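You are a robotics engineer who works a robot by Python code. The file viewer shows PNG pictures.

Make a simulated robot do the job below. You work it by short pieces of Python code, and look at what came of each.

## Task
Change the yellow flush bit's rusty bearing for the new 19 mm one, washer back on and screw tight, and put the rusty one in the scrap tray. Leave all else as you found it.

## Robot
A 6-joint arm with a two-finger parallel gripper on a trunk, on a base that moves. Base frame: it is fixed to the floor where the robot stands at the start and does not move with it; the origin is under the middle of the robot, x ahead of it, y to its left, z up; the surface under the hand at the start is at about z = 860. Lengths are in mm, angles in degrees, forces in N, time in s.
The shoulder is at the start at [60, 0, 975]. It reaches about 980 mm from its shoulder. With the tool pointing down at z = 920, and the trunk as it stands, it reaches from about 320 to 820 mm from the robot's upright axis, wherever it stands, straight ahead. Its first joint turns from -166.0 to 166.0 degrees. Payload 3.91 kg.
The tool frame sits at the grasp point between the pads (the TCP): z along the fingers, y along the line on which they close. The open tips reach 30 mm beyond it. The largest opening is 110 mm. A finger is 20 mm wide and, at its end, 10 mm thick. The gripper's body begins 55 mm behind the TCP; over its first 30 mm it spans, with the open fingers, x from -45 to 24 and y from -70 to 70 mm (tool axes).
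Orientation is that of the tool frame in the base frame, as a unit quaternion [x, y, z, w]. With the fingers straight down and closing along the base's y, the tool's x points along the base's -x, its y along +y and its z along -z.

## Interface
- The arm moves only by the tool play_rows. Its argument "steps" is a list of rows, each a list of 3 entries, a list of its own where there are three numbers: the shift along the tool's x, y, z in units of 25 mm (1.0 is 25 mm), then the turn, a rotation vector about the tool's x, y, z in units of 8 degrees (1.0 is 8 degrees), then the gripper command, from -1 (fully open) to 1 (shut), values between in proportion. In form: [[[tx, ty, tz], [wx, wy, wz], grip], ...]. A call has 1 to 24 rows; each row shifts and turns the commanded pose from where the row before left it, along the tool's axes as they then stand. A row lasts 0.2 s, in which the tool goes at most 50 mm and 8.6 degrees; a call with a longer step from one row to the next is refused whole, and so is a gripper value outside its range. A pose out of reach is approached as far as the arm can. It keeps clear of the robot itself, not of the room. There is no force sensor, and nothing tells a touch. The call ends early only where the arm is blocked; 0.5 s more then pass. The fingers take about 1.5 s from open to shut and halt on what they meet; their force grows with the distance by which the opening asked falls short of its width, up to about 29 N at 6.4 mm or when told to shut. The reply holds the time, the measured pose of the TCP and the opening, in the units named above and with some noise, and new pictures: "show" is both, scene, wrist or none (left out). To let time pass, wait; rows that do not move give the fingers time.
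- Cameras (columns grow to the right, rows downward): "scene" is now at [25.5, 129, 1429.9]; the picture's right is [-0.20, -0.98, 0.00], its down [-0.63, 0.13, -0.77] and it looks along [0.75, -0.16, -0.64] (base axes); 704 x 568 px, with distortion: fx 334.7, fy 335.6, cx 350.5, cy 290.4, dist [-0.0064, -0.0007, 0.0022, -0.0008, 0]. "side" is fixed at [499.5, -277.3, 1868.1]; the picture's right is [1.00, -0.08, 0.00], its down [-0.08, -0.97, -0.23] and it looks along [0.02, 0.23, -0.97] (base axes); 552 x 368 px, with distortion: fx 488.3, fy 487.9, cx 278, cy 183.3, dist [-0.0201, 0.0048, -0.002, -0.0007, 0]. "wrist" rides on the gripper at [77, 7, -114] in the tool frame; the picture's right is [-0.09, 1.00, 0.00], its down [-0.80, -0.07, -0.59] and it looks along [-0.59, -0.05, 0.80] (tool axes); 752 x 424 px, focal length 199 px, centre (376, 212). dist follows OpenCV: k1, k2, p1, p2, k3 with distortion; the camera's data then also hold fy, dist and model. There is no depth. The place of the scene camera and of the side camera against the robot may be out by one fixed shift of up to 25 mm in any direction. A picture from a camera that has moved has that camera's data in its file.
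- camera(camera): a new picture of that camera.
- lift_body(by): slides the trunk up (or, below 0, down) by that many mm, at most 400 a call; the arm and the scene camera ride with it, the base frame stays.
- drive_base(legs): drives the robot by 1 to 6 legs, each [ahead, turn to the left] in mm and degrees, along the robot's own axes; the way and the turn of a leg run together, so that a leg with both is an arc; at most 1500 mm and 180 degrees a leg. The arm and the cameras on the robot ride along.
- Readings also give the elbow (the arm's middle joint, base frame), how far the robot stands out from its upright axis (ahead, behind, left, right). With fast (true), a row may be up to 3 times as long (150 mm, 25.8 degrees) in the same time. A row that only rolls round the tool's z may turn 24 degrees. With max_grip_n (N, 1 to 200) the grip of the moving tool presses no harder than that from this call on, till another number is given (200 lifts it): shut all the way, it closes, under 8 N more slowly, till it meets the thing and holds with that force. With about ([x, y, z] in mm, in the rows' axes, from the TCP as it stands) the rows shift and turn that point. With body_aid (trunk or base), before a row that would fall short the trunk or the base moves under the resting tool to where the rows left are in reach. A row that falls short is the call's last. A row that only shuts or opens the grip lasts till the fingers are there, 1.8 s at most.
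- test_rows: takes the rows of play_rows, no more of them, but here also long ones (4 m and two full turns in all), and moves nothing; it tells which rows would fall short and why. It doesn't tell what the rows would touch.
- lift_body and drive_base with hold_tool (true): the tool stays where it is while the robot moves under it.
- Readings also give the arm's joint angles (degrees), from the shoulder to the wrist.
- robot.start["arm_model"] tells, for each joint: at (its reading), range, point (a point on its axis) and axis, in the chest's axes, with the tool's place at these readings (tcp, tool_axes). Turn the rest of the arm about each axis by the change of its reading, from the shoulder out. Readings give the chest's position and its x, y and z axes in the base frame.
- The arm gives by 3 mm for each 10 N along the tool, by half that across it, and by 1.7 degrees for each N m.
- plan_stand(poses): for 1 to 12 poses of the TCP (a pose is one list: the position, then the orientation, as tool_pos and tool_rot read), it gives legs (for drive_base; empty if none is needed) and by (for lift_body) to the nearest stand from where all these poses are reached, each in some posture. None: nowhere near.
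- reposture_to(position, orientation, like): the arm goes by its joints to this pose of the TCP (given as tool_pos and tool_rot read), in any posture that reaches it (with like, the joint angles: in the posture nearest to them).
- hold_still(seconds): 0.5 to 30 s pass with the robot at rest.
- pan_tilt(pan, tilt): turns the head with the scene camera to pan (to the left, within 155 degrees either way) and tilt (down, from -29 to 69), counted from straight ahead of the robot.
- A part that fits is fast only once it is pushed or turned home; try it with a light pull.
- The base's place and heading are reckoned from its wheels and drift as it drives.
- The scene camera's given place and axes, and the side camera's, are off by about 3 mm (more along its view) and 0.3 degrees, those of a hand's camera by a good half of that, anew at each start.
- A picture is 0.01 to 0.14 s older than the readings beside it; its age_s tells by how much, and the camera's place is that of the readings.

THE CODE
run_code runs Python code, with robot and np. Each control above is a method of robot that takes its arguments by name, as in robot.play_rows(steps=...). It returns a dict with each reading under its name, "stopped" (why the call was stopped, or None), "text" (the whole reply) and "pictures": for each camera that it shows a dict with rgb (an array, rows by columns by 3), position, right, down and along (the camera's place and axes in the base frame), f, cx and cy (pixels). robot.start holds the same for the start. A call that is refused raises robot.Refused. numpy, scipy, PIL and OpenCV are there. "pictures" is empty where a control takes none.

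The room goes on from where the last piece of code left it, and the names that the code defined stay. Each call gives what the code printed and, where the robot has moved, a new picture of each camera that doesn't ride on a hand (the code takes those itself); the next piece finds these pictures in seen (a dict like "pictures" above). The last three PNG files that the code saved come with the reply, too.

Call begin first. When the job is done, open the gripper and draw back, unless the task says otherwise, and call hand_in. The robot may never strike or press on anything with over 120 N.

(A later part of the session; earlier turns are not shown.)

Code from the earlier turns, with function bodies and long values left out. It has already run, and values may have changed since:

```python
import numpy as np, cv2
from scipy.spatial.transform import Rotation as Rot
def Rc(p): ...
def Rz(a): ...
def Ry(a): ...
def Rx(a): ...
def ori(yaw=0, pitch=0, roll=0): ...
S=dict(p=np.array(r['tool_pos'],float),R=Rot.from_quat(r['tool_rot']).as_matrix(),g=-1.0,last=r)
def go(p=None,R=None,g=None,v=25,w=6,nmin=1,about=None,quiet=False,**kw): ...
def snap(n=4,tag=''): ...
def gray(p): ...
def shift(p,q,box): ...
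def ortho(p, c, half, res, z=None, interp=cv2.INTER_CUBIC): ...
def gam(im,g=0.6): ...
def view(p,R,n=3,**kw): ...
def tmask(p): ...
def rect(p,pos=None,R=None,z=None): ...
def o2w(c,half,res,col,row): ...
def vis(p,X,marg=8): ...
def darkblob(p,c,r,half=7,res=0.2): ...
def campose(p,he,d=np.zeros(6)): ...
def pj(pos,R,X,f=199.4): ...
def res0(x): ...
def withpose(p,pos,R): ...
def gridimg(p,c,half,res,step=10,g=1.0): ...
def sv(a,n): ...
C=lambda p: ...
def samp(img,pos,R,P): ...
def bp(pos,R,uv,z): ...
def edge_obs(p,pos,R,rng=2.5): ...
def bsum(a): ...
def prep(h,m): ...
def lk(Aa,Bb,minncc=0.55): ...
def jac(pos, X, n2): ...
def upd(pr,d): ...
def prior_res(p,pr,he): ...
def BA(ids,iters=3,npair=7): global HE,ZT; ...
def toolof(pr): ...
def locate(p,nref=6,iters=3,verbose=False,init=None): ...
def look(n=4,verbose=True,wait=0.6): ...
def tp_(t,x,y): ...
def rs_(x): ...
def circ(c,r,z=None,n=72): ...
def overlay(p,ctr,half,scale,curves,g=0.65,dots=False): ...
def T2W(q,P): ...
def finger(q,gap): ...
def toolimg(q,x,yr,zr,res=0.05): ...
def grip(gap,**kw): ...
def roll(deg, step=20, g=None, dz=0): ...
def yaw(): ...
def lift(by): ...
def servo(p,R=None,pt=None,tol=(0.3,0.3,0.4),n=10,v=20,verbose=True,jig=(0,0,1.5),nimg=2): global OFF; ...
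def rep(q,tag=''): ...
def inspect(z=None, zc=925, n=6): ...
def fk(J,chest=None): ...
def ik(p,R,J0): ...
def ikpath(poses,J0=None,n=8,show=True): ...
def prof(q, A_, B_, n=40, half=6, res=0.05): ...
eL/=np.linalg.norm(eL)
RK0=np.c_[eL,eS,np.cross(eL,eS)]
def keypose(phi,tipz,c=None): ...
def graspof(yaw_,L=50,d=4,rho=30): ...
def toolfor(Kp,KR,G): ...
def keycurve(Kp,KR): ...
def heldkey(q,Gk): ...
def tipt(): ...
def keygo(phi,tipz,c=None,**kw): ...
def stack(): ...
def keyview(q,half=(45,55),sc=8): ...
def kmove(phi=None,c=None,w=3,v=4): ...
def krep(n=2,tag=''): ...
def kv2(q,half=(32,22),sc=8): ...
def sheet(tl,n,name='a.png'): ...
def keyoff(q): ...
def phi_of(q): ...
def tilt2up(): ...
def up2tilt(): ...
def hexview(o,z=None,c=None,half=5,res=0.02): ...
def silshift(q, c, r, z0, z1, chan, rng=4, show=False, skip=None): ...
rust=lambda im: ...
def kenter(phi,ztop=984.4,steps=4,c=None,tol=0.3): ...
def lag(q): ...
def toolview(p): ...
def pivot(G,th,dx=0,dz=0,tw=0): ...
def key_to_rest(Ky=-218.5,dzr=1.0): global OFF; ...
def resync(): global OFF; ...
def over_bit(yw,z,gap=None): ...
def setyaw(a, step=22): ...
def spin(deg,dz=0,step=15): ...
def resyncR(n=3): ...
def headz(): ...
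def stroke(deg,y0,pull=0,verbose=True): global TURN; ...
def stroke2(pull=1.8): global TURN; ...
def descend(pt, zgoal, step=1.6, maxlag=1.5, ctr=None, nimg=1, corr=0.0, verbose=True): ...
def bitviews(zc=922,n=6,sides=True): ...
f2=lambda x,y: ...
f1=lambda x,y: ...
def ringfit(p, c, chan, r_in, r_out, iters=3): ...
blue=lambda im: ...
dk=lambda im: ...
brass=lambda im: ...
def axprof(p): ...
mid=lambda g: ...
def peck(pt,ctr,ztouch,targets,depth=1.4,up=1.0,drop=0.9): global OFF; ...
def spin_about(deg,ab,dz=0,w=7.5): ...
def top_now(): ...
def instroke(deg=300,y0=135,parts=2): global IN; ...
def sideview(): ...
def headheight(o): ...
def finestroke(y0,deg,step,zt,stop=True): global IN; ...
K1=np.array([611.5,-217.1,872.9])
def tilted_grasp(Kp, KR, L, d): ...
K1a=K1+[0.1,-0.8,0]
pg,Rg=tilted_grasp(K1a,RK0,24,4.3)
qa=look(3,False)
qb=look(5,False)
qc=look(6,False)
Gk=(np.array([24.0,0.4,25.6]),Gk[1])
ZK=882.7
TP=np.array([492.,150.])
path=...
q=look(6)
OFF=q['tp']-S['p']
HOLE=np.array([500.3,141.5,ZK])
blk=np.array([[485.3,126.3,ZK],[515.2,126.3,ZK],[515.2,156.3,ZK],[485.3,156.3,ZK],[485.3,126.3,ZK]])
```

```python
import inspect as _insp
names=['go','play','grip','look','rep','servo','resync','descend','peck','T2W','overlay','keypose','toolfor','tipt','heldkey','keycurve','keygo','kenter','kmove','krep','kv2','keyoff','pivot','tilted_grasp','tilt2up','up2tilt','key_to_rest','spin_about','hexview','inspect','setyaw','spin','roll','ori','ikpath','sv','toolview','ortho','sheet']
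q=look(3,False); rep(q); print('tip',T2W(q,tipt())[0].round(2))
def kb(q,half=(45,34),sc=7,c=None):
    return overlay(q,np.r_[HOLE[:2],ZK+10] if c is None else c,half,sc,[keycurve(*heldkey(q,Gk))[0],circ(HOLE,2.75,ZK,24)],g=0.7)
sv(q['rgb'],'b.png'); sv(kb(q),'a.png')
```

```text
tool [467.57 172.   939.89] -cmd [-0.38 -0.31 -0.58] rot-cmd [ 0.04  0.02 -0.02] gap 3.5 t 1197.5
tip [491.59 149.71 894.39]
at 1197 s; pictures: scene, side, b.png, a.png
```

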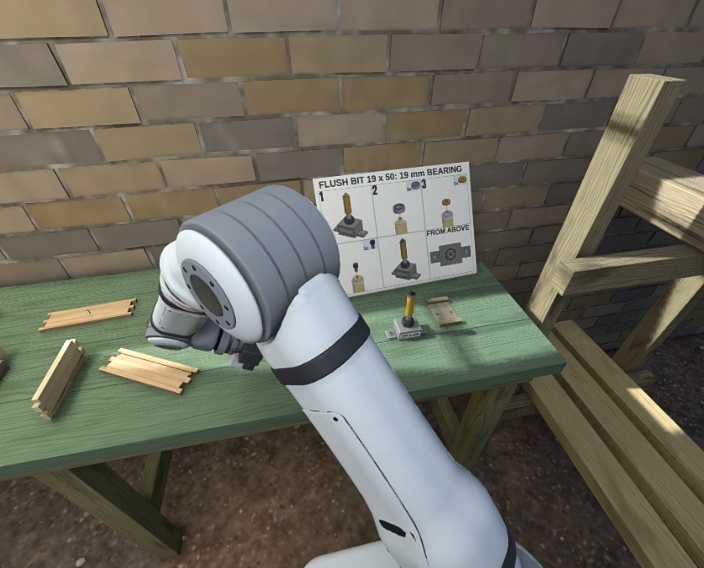

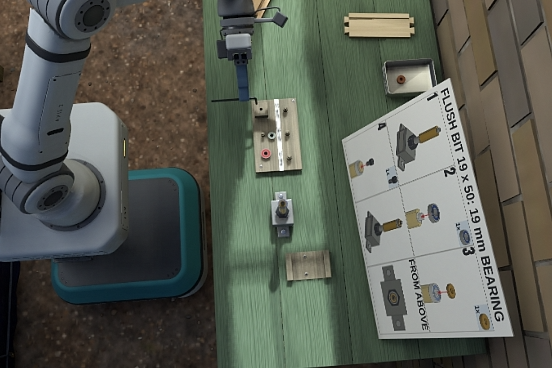

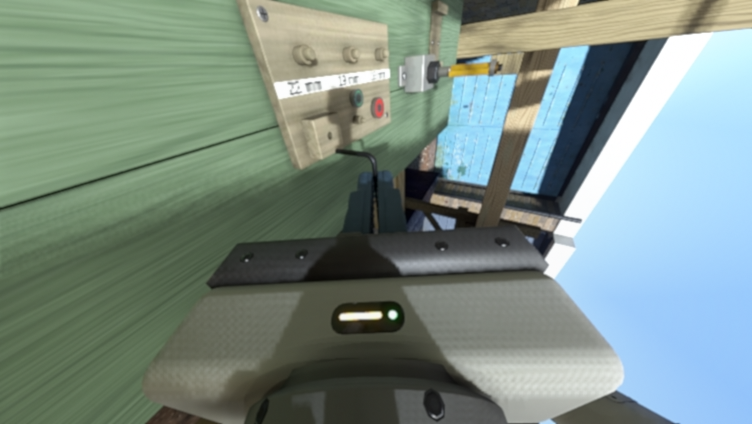

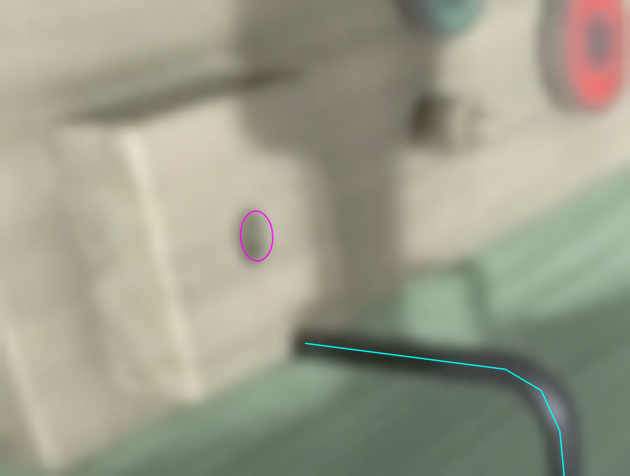

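```python
go(S['p']+[0,0,-7.5],quiet=True,v=4); q=look(2,False); print('tip',T2W(q,tipt())[0].round(2)); rep(q)
out=descend(tipt(),ZK-3.0,step=1.3,maxlag=1.1,nimg=2)
sheet([kb(out[0],c=np.r_[TP,ZK+10]),kb(out[-1],c=np.r_[TP,ZK+10])],2)
```

```text
tip [491.93 149.79 887.1 ]
 tool [467.94 172.11 932.59] -cmd [-0.01 -0.2  -0.38] rot-cmd [-0.02  0.07  0.  ] gap 3.5 t 1198.9
  pt [492.04 149.99 885.9 ] lag [0.44 0.3  0.29] gap 3.5 rot [ 0.01 -0.   -0.01]
  pt [492.15 150.1  884.69] lag [0.55 0.41 0.39] gap 3.5 rot [ 0.03 -0.06 -0.01]
  pt [492.3  150.16 883.53] lag [0.7  0.47 0.53] gap 3.5 rot [-0.   -0.01 -0.02]
  pt [491.94 150.05 883.4 ] lag [0.34 0.36 1.69] gap 3.5 rot [-0.19 -0.25  0.01]
at 1203 s; pictures: scene, side, a.png
```

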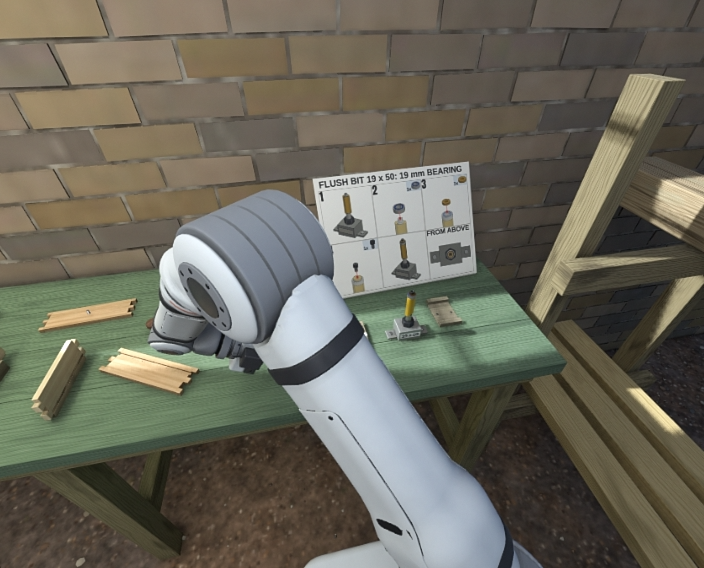

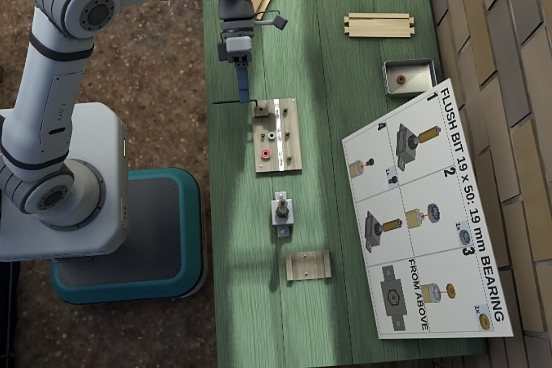

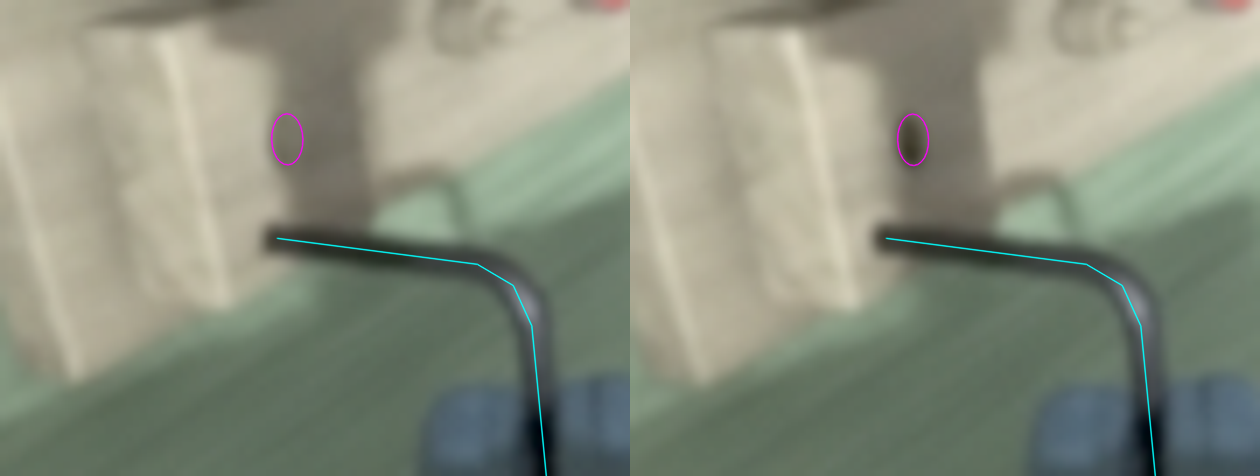

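```python
ZKt=883.45
go(S['p']+[0,0,5],quiet=True,v=4); OFF=OFF+[0.4,0.35,0.3]
q=servo([HOLE[0],HOLE[1],ZKt+5],pt=tipt(),tol=(0.3,0.3,0.7),v=5); a=kb(q,(30,22),10,np.r_[HOLE[:2],ZK+6])
q=servo([HOLE[0],HOLE[1],ZKt+1.5],pt=tipt(),tol=(0.25,0.25,0.6),v=3); q=look(4,False); b=kb(q,(30,22),10,np.r_[HOLE[:2],ZK+6])
sheet([a,b],2); print(T2W(q,tipt())[0].round(2))
```

```text
servo 1 err [-0.05 -0.   -0.03] off [-0.07  0.51 -0.43] rot [-0.   -0.01  0.  ] sd [0.08 0.1  0.09] gap 3.5
servo 9 err [-0.28  0.25  0.11] off [-0.01  0.47 -0.58] rot [-0.   -0.01 -0.01] sd [0.08 0.11 0.09] gap 3.5
[500.03 141.79 885.14]
at 1219 s; pictures: scene, side, a.png
```

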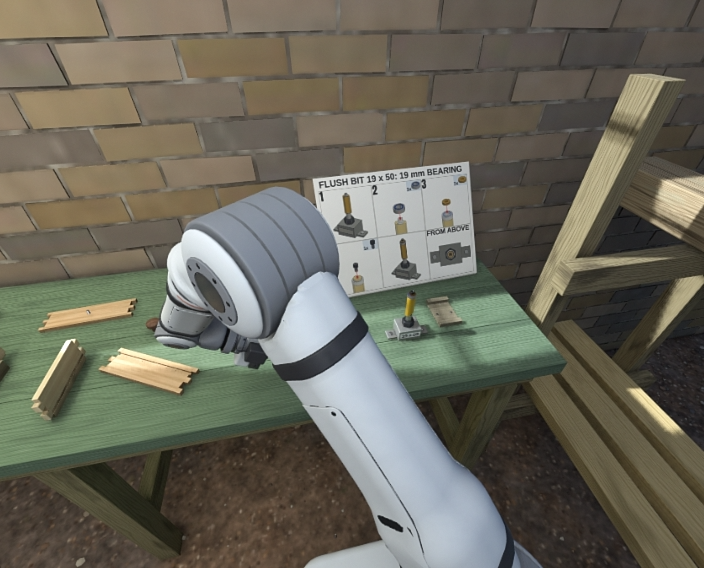

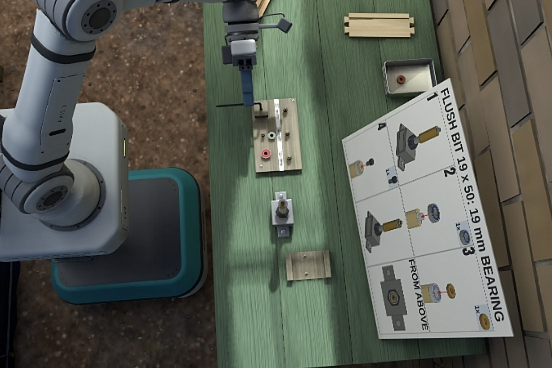

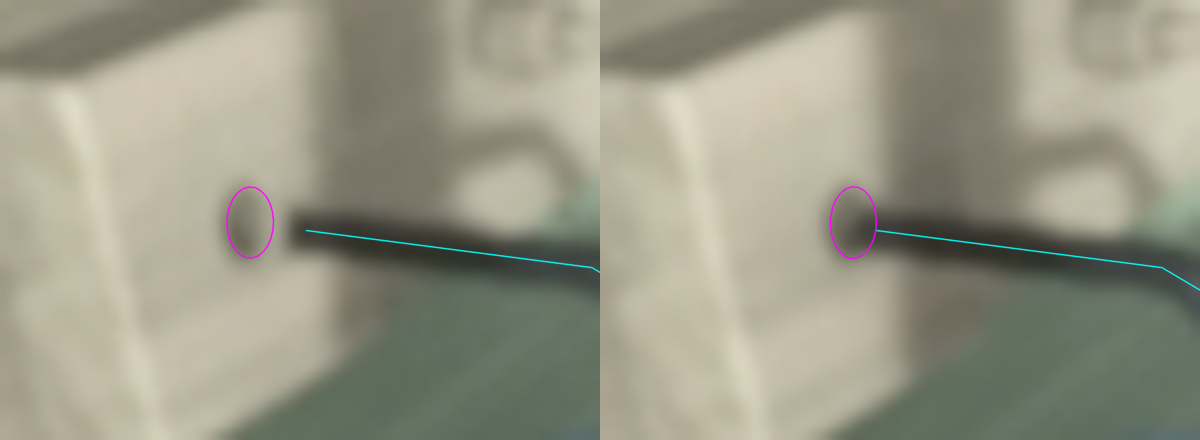

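```python
OFF=q['tp']-S['p']
out=descend(tipt(),ZKt-8,step=1.4,maxlag=1.3,nimg=1,ctr=HOLE)
sv(kb(out[-1],(30,22),10,np.r_[HOLE[:2],ZK+6]),'a.png')
```

```text
pt [ -0.15  -1.5  883.54] lag [ 0.12 -1.8  -0.19] gap 3.5 rot [-0.06 -0.04  0.01]
  pt [  0.08  -0.54 881.45] lag [ 0.35 -0.84 -0.88] gap 3.5 rot [0.05 0.06 0.01]
  pt [  0.18  -0.44 880.25] lag [ 0.45 -0.74 -0.68] gap 3.5 rot [-0.03  0.04  0.01]
  pt [  0.32  -0.4  878.94] lag [ 0.59 -0.7  -0.59] gap 3.5 rot [-0.01  0.06  0.03]
  pt [  0.43  -0.35 877.7 ] lag [ 0.7  -0.65 -0.43] gap 3.5 rot [ 0.06  0.02 -0.  ]
  pt [ -0.35  -0.08 876.39] lag [-0.08 -0.38 -0.35] gap 3.5 rot [0.02 0.   0.02]
  pt [  0.37  -0.07 875.35] lag [ 0.63 -0.36 -0.1 ] gap 3.5 rot [0.01 0.02 0.02]
at 1226 s; pictures: scene, side, a.png
```

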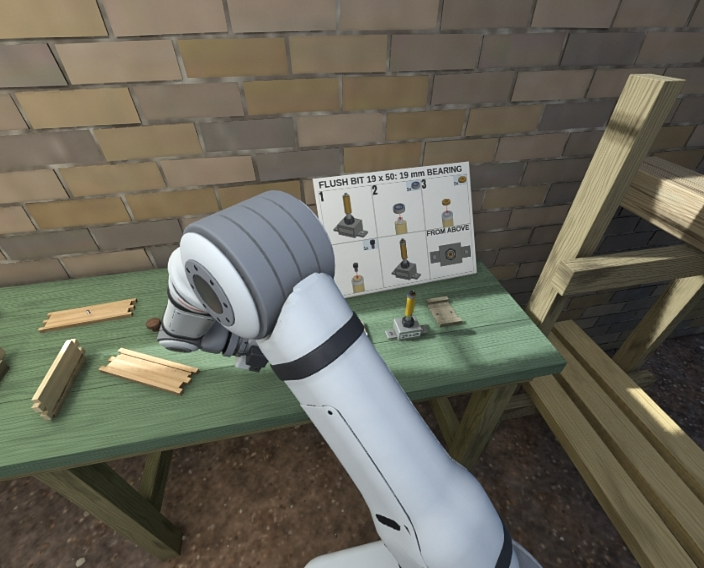

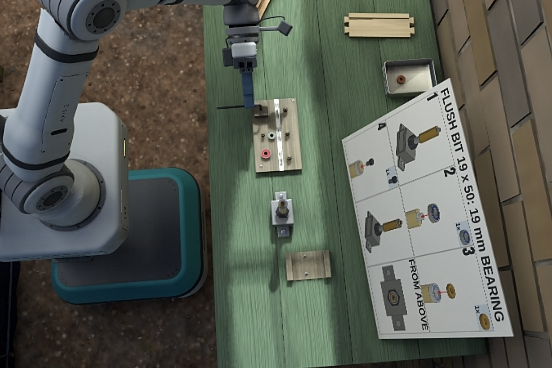

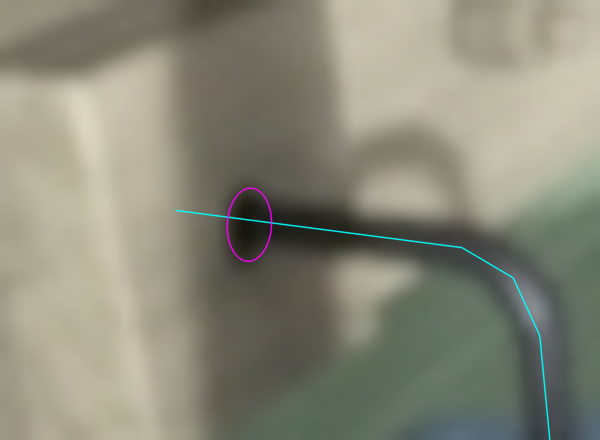

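```python
out=descend(tipt(),ZKt-18,step=1.3,maxlag=1.0,nimg=2,ctr=HOLE)
sv(kb(out[-1],(45,34),8,np.r_[HOLE[:2],ZK+6]),'a.png')
```

```text
pt [  0.42   0.09 874.17] lag [ 0.69 -0.21  0.02] gap 3.5 rot [-0.05 -0.04  0.01]
  pt [ -0.36   0.24 872.79] lag [-0.09 -0.06 -0.06] gap 3.5 rot [0.   0.01 0.01]
  pt [ -0.22   0.32 871.57] lag [0.05 0.03 0.02] gap 3.5 rot [-0.03 -0.01  0.03]
  pt [ -0.12   0.32 870.58] lag [0.15 0.02 0.33] gap 3.5 rot [-0.04  0.    0.01]
  pt [ -0.12   0.42 870.52] lag [0.15 0.12 1.57] gap 3.5 rot [-0.16 -0.12  0.  ]
at 1231 s; pictures: scene, side, a.png
```

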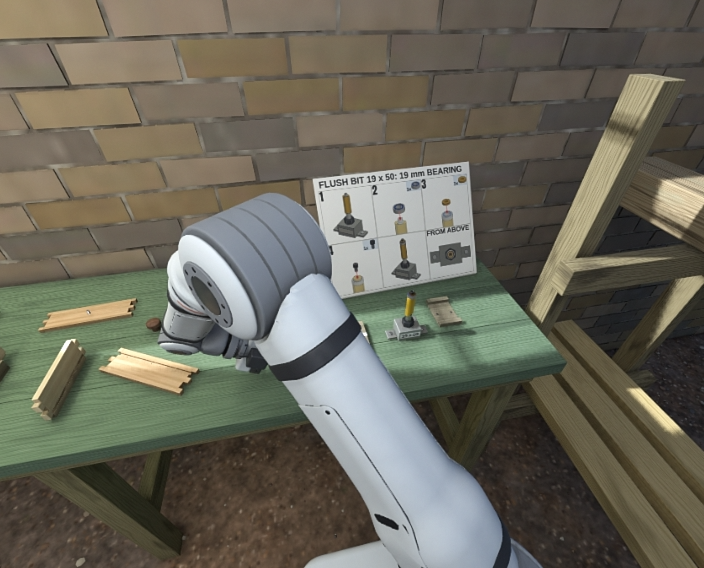

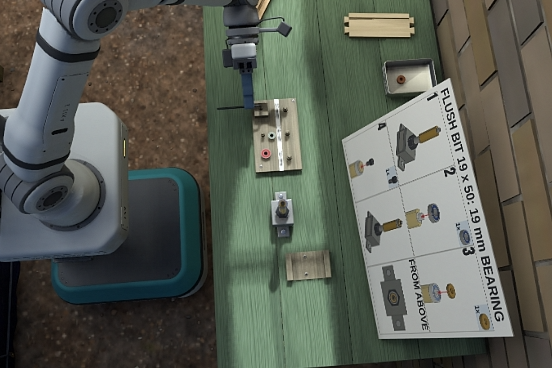

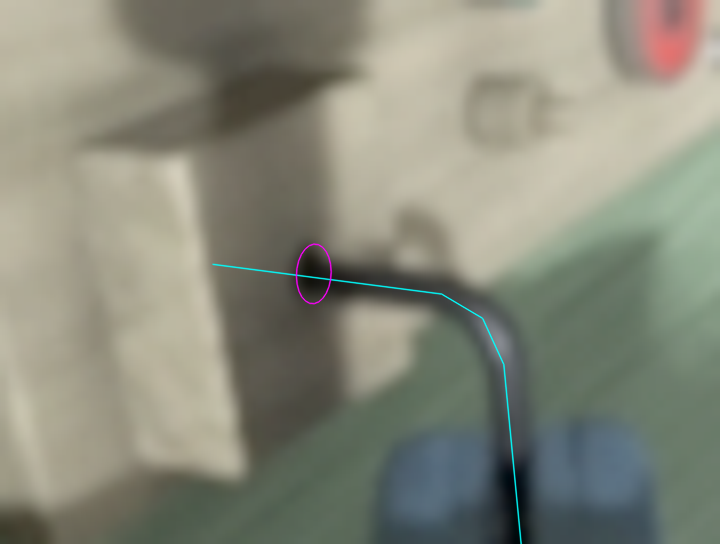

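```python
go(S['p']+[0,0,1.3],quiet=True,v=3); q=look(2,False); print(T2W(q,tipt())[0].round(2)); park_tilt=(q['tp'].copy(),q['tR'].copy()); Kpark=heldkey(q,Gk)
print(grip(11)); q=look(2,False); rep(q)
a=overlay(q,np.r_[HOLE[:2],ZK+12],(60,60),6,[keycurve(*Kpark)[0],circ(HOLE,2.75,ZK,24)],g=0.7); sv(a,'a.png')
```

```text
[500.21 141.98 870.55]
11.2
 tool [476.26 164.3  915.77] -cmd [-0.11  0.84 -0.48] rot-cmd [-0.04 -0.01  0.03] gap 11.2 t 1233.1
at 1233 s; pictures: scene, side, a.png
```

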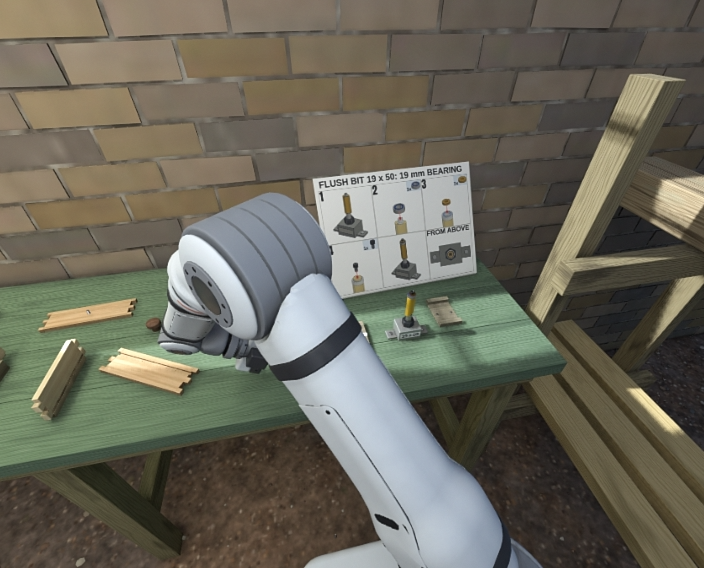

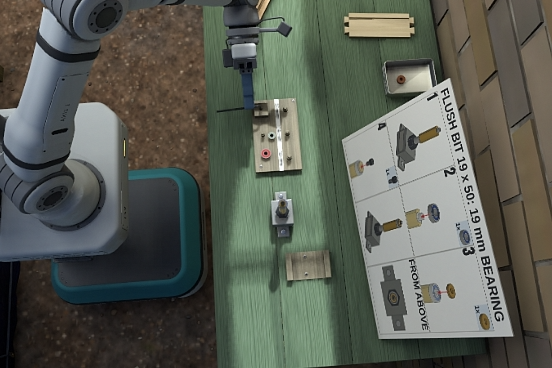

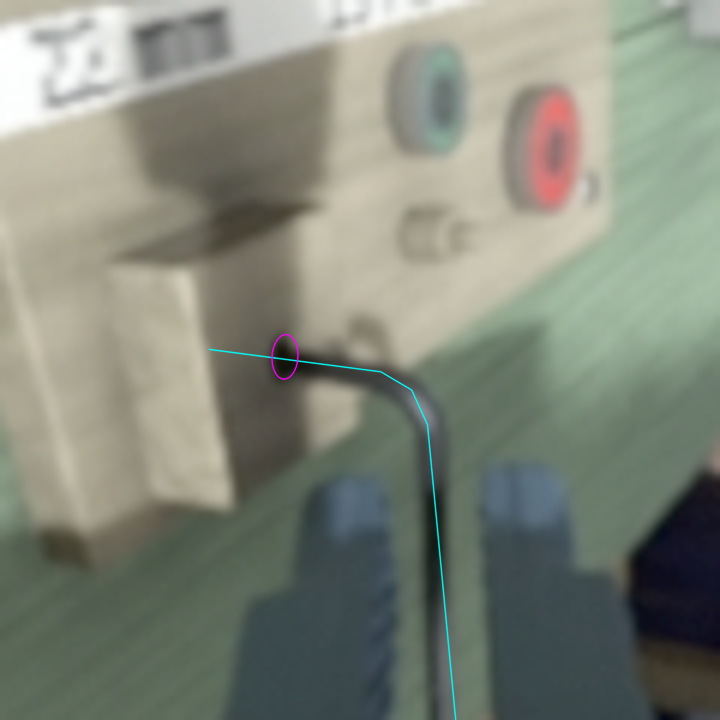

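```python
go(S['p']-S['R'][:,2]*15,quiet=True,v=5); qa=look(2,False)
go(S['p']-S['R'][:,2]*25+[0,0,5],quiet=True,v=12); qb=look(3,False); rep(qb)
sheet([overlay(q,np.r_[HOLE[0]-25,HOLE[1],ZK+12],(50,70),6,[keycurve(*Kpark)[0],circ(HOLE,2.75,ZK,24)],g=0.7) for q in (qa,qb)],2)
J=ikpath([(S['p']+[0,0,80],S['R']),([480,150,1040],Rz(-15)@Rx(-15)@ori(180)),([493,141,1000],ori(175)),([493,141,915],ori(182))])
print(Rot.from_matrix(S['R']@ori(180).T).as_rotvec()*57.3)
```

```text
tool [475.45 198.85 940.75] -cmd [-0.84  0.73 -0.47] rot-cmd [-0.07 -0.11  0.01] gap 11.2 t 1236.4
[ 476.  198. 1021.] J [ -42.   30.    0.   94.  -41.  101. -129.] min|J6| 95 maxstep 1  wrist [ 476.  376. 1124.] elbow [ 234.  158. 1304.]
[ 480.  150. 1040.] J [ -25.   13.    0.  102.  -12.   75. -136.] min|J6| 75 maxstep 4  wrist [ 494.  201. 1238.] elbow [ 175.   53. 1359.]
[ 493.  141. 1000.] J [ -18.   12.    0.  109.   -0.   59. -157.] min|J6| 59 maxstep 3  wrist [ 493.  141. 1205.] elbow [ 172.   37. 1362.]
[493. 141. 915.] J [ -18.   18.    0.  115.   -0.   47. -164.] min|J6| 47 maxstep 2  wrist [ 493.  141. 1120.] elbow [ 212.   50. 1346.]
[-60.03735496  -0.02976266   0.18900456]
at 1236 s; pictures: scene, side, a.png
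```

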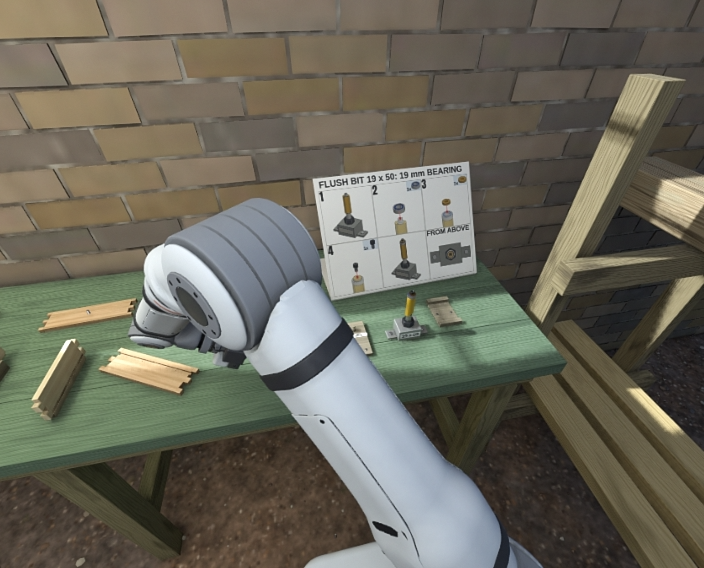

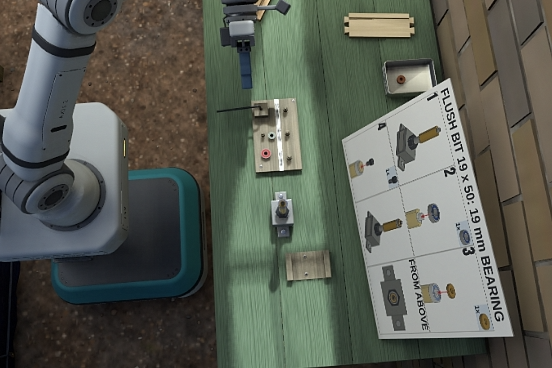

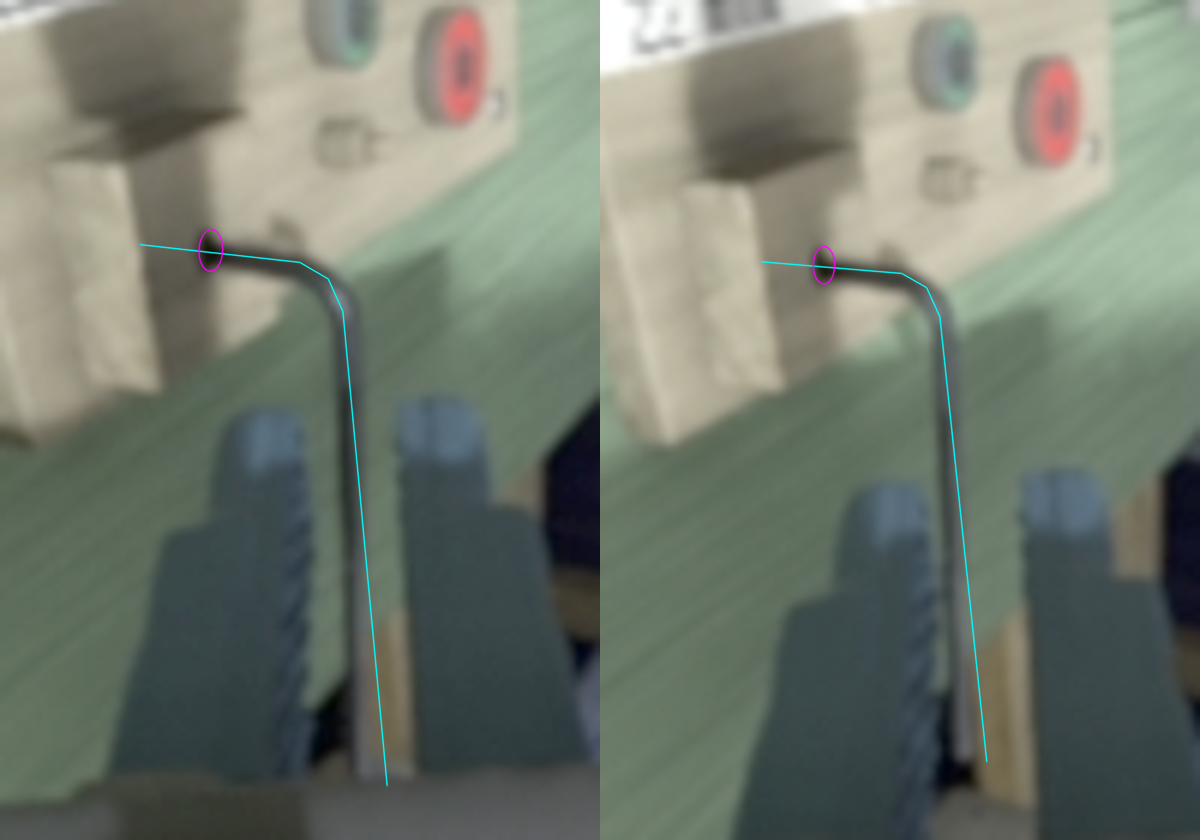

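```python
KV=[qa,qb]
R60=S['R'].copy()
go([420,200,941],quiet=True,v=15); KV.append(look(3,False))
go([420,200,1020],quiet=True); go([440,170,1030],Rx(-25)@ori(180),quiet=True); go([420,143,1000],ori(180),quiet=True); S['yaw']=180
go([420,143,945],quiet=True,v=15); KV.append(look(3,False)); rep(KV[-1])
sheet([overlay(q,np.r_[HOLE[0]-42,HOLE[1],ZK+15],(60,80),5,[keycurve(*Kpark)[0],circ(HOLE,2.75,ZK,24)],g=0.7) for q in KV[2:]],2)
```

```text
tool [418.84 142.99 943.86] -cmd [-1.16 -0.01 -1.14] rot-cmd [-0.01 -0.28 -0.  ] gap 11.2 t 1244.5
at 1245 s; pictures: scene, side, a.png
```

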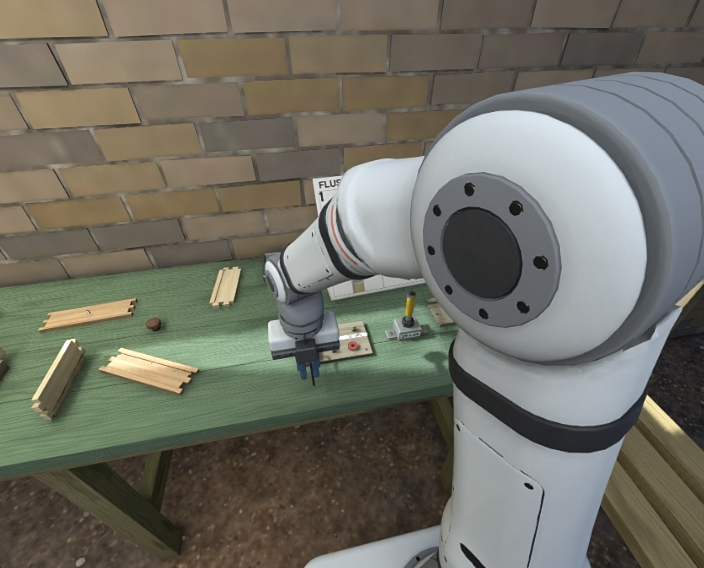

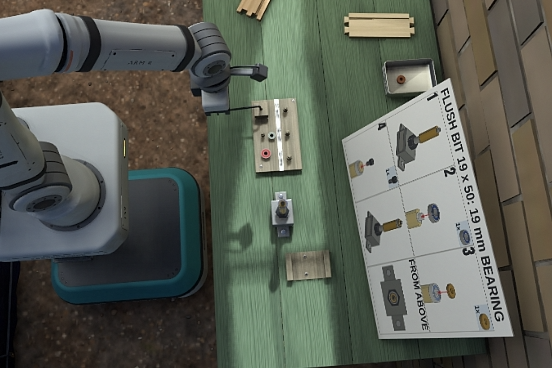

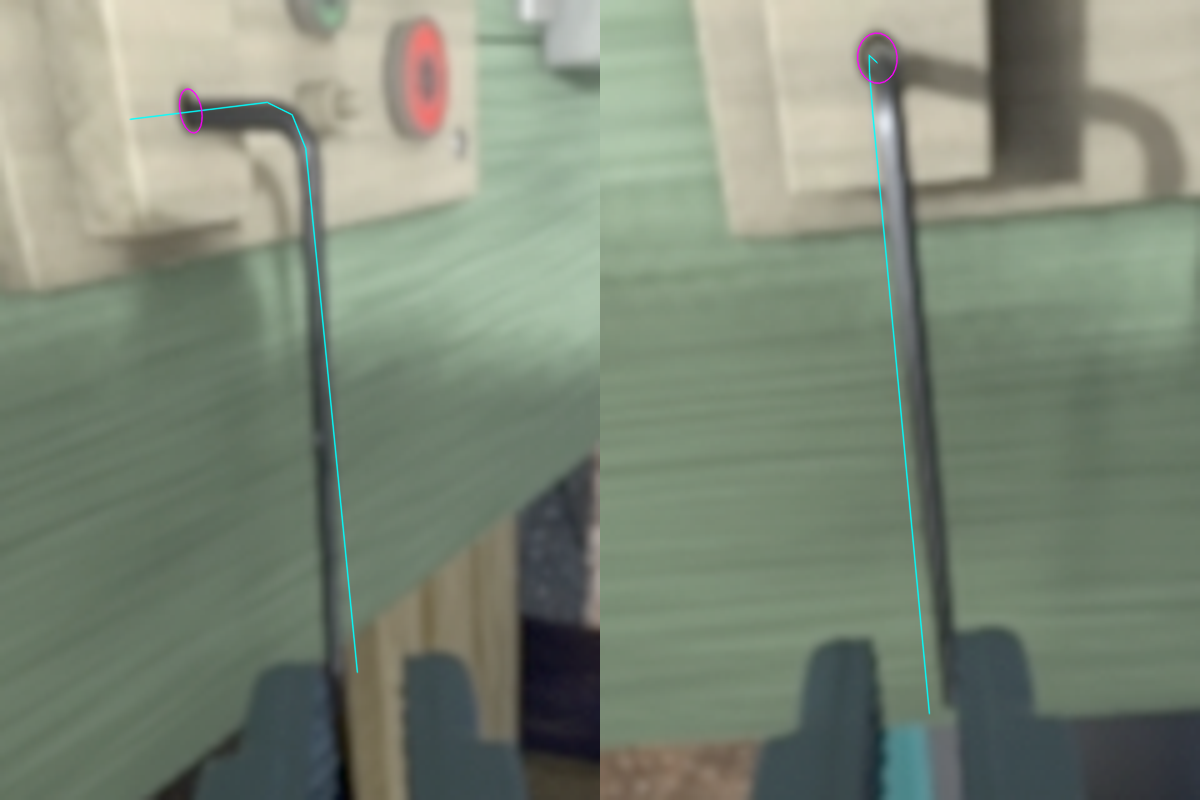

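```python
go([420,143,975],quiet=True,v=20); go([470,165,975],ori(90),quiet=True); S['yaw']=90
print(np.round(S['R'][:,0],2))
go([470,95,975],quiet=True); go([470,95,925],quiet=True,v=15); KV.append(look(3,False)); rep(KV[-1]); go([470,95,975],quiet=True,v=20)
def kpose(x):
    KR=Rz(x[3])@Ry(x[4])@Rx(x[5])@keypose(180,0)[1]; return np.array(x[:3]),KR
x0=np.array([498.3,139.7,903.5,1,-4,3.])
sheet([overlay(q,np.r_[HOLE[0]-42,HOLE[1],ZK+15],(80,80),4,[keycurve(*kpose(x0))[0],circ(HOLE,2.75,ZK,24)],g=0.7) for q in KV[1:]],2)
```

```text
[-0. -1.  0.]
 tool [469.67  95.15 924.76] -cmd [-0.33  0.15 -0.24] rot-cmd [-0.19 -0.    0.31] gap 11.2 t 1251.5
at 1252 s; pictures: scene, side, a.png
```

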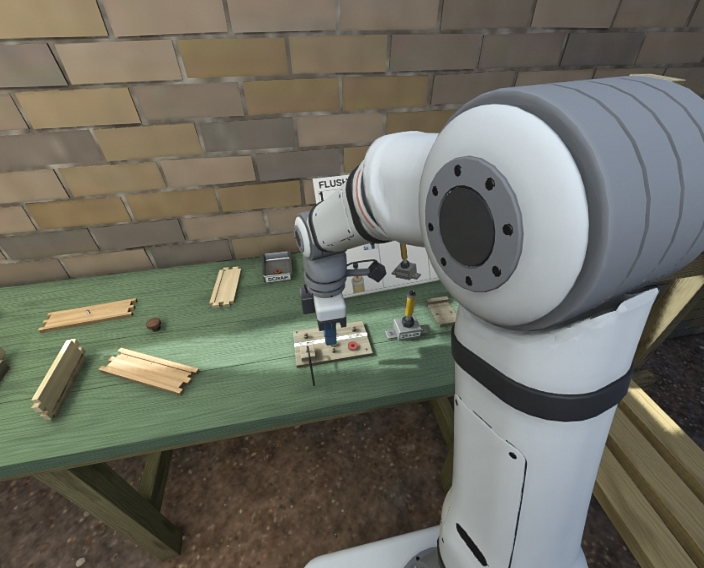

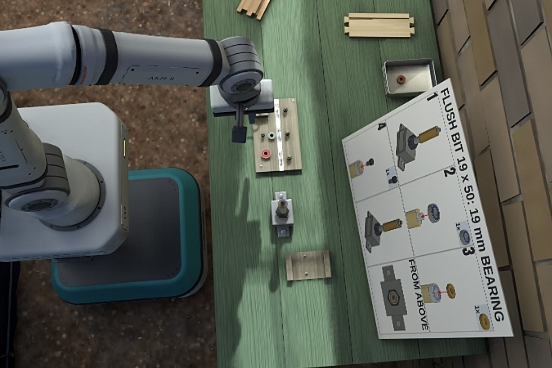

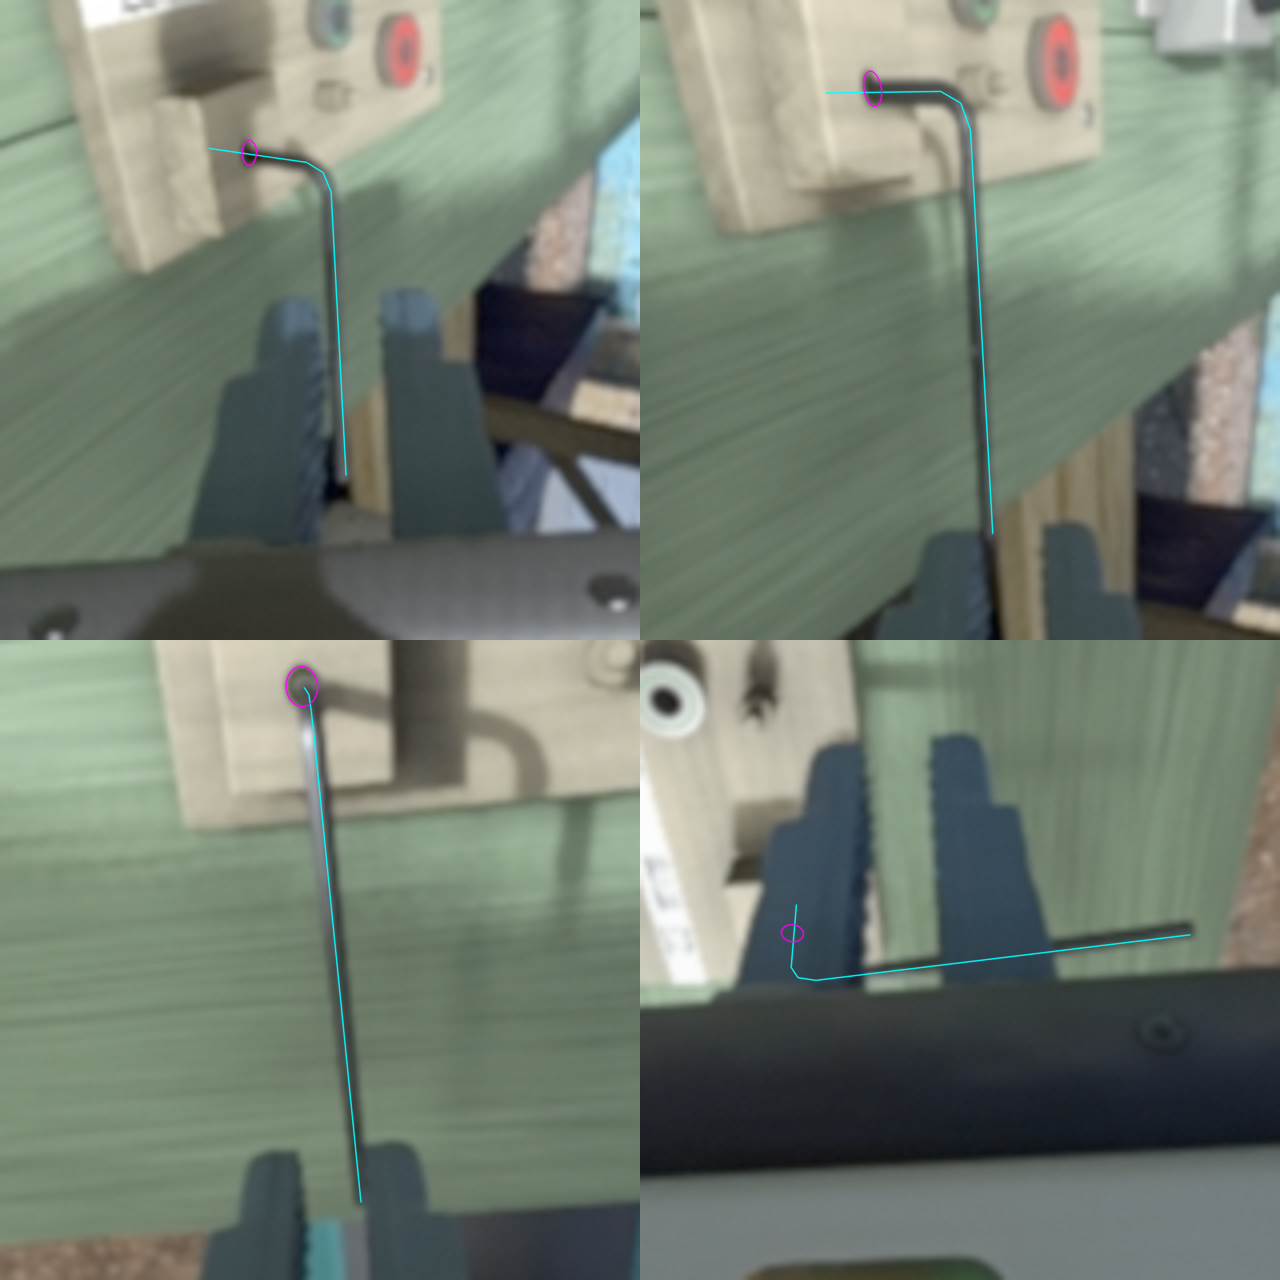

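```python
go([465,185,975],quiet=True); go([465,185,915],quiet=True,v=15); KV.append(look(3,False)); rep(KV[-1]); go([465,185,975],quiet=True,v=20)
from scipy.optimize import least_squares
def linectr(q,A_,B_):
    ts,pr,v,w=prof(q,A_,B_,half=7)
    c=(0.3*pr[:,0]+1.3*pr[:,1]-0.9*pr[:,2]); c=cv2.GaussianBlur(c[None].astype(np.float32),(0,0),5)[0]; d=np.gradient(c)
    l=ts[50:140][d[50:140].argmin()]; r_=ts[140:230][d[140:230].argmax()]
    return (l+r_)/2,r_-l,w
def kfit(x,segs,it=3):
    for k in range(it):
        Kp,KR=kpose(x); M=[]
        for q,a,b in segs:
            A_,B_=Kp+KR@np.array(a,float),Kp+KR@np.array(b,float); o,wd,w=linectr(q,A_,B_); M.append(((np.array(a)+b)/2,(A_+B_)/2+o*w,w,wd))
        def res(x):
            Kp,KR=kpose(x); r=[(Kp+KR@m-P)@w for m,P,w,wd in M]
            h=Kp+KR@np.array([0,27.,0]); return np.r_[r,(h[:2]-HOLE[:2])*0.7]
        s=least_squares(res,x,loss='soft_l1',f_scale=0.3); x=s.x
    print(x.round(2)); print(s.fun.round(2)); print(np.round([m[3] for m in M],1)); return x
segs=[]
for q,rng in ((KV[0],(14,24)),(KV[1],(14,24,34)),(KV[2],(26,40,55,70)),(KV[3],(14,26,40,55,70)),(KV[5],(14,26,40,55,70,80))):
    for a in rng: segs.append((q,[a,0,0],[a+8,0,0]))
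for q in (KV[0],KV[1],KV[2],KV[5]): segs.append((q,[0,9,0],[0,15,0]))
xk=kfit(x0,segs)
sheet([overlay(q,np.r_[HOLE[0]-42,HOLE[1],ZK+15],(80,80),4,[keycurve(*kpose(xk))[0],circ(HOLE,2.75,ZK,24)],g=0.7) for q in (KV[1],KV[2],KV[3],KV[5])],2)
```

```text
tool [463.54 184.23 914.15] -cmd [-1.46 -0.77 -0.85] rot-cmd [ 0.1  -0.11 -0.11] gap 11.2 t 1255.6
[498.   139.29 902.72   0.75  -4.61   5.11]
[-0.26 -0.13  0.11  0.22  0.45  0.04 -0.05 -0.16 -0.   -0.6  -0.65  0.2   0.1  -0.07 -0.25  0.47  0.25  0.12 -0.03 -0.16 -0.02 -0.02  0.08  0.44 -0.12  0.16]
[3.6 3.5 3.8 3.  2.5 3.4 3.6 3.6 3.1 1.6 1.7 3.7 3.8 3.3 1.8 3.5 3.8 3.8 3.7 3.8 3.3 3.1 3.9 5.9]
at 1257 s; pictures: scene, side, a.png
```

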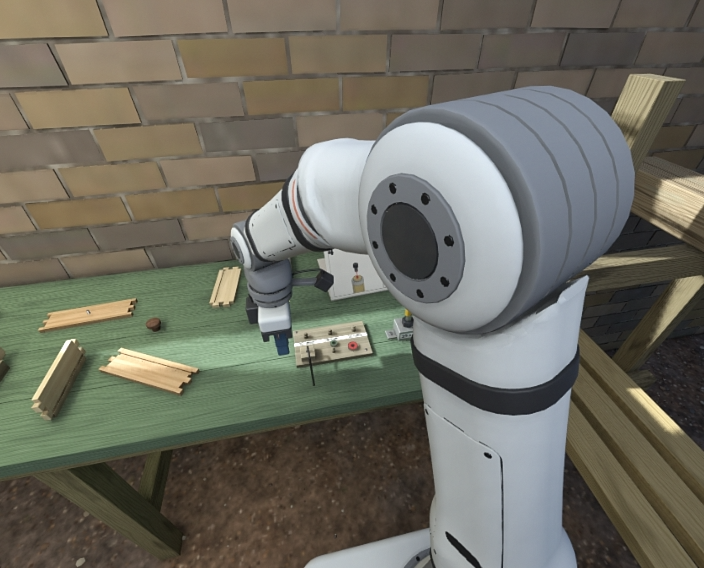

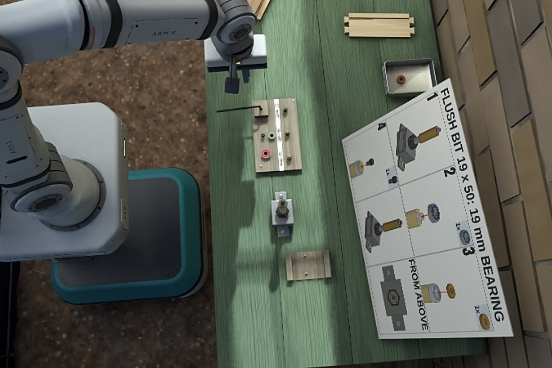

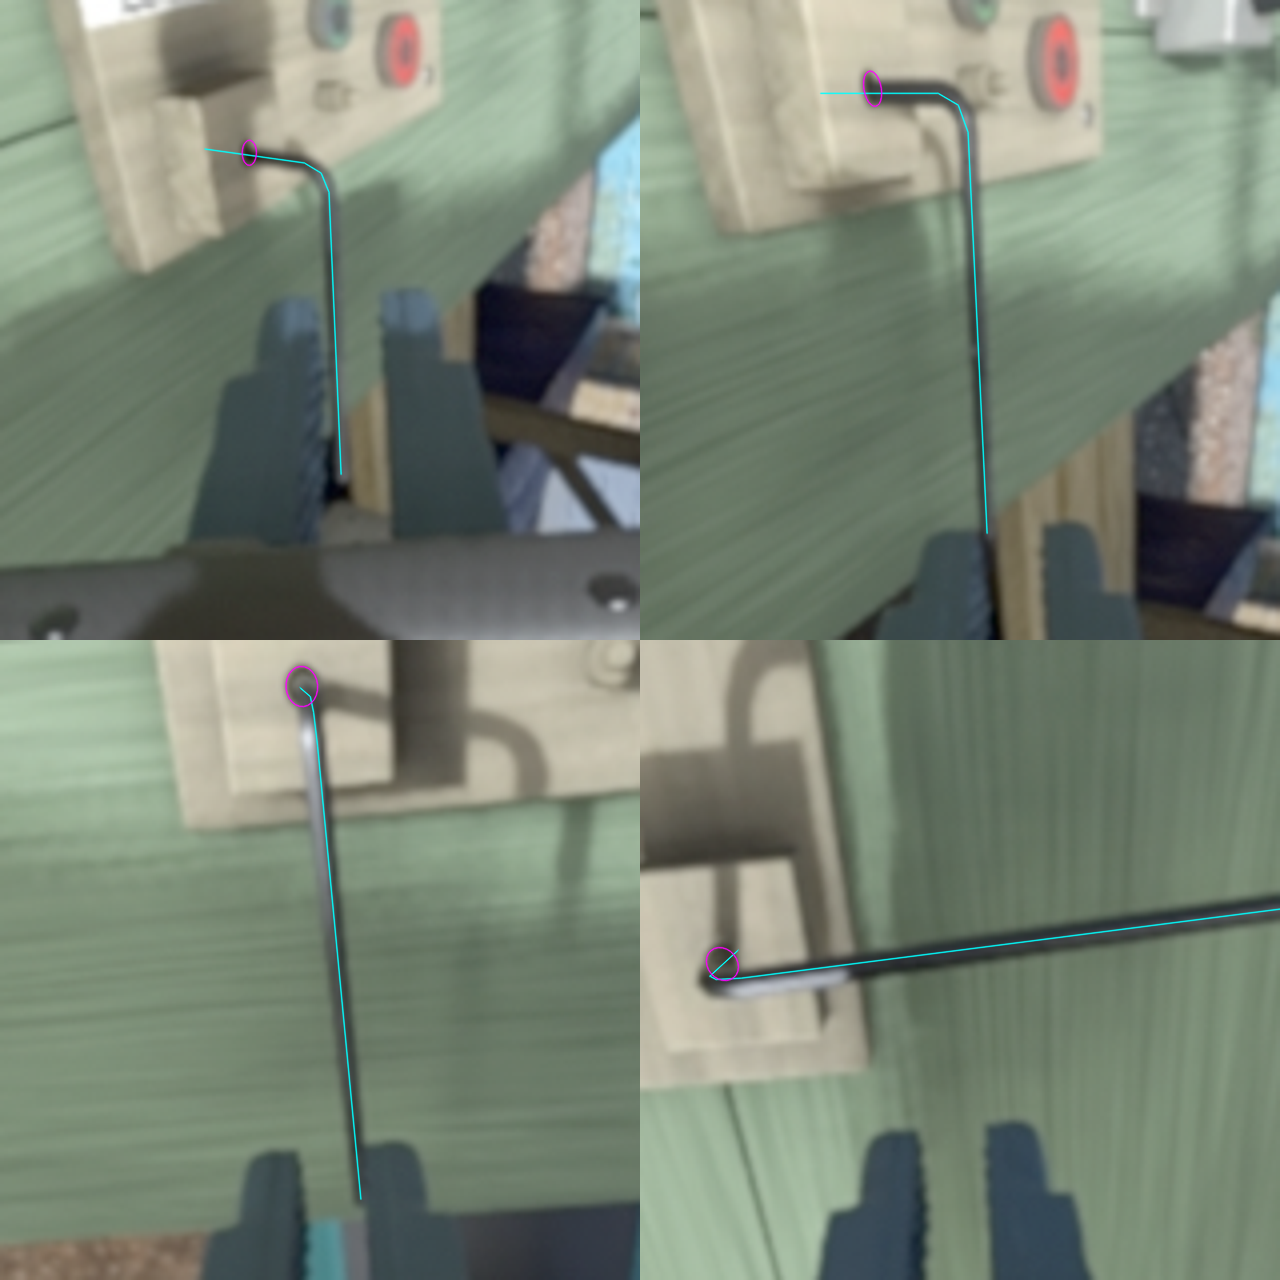

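```python
Gtilt=(Gk[0].copy(),Gk[1].copy())
Gv=(np.array([6.5,0.4,14.5]),np.c_[[-1,0,0],[0,0,1],[0,1,0]].astype(float))
Kp,KR=kpose(xk); pg,Rg=toolfor(Kp,KR,Gv); print(pg.round(2),Rg.round(3))
ikpath([([480,150,985],ori(135)),(pg-Rg[:,2]*70,Rg),(pg,Rg)])
go([480,150,985],ori(135),quiet=True); go(pg-Rg[:,2]*70,Rg,quiet=True); S['yaw']=180.7
OFF=np.array([-1.0,0,-1.0])
q=servo(pg-Rg[:,2]*25,Rg,tol=(0.4,0.4,0.7),v=12); q1=q
def kg(q,K=None,half=(36,40),sc=8):
    K=K or (Kp,KR)
    return overlay(q,K[0]+[0,0,-6],half,sc,[keycurve(*K)[0],circ(HOLE,2.75,ZK,24)],g=0.7)
sv(kg(q),'a.png')
```

```text
[490.37 138.3  916.63] [[ 0.997  0.02   0.079]
 [ 0.013 -0.996  0.09 ]
 [ 0.08  -0.089 -0.993]]
[480. 150. 985.] J [ -20.   11.    0.  112.   -0.   57. -115.] min|J6| 55 maxstep 6  wrist [ 480.  150. 1190.] elbow [ 170.   39. 1362.]
[485. 132. 986.] J [ -16.    9.    0.  116.    5.   50. -168.] min|J6| 50 maxstep 7  wrist [ 469.  114. 1190.] elbow [ 154.   26. 1368.]
[490. 138. 917.] J [ -16.   15.    0.  120.    6.   40. -169.] min|J6| 40 maxstep 1  wrist [ 474.  120. 1120.] elbow [ 196.   39. 1354.]
servo 3 err [ 0.39  0.17 -0.3 ] off [-1.12 -0.37  0.38] rot [ 0.15 -0.1  -0.19] sd [0.09 0.1  0.07] gap 11.2
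at 1266 s; pictures: scene, side, a.png
```

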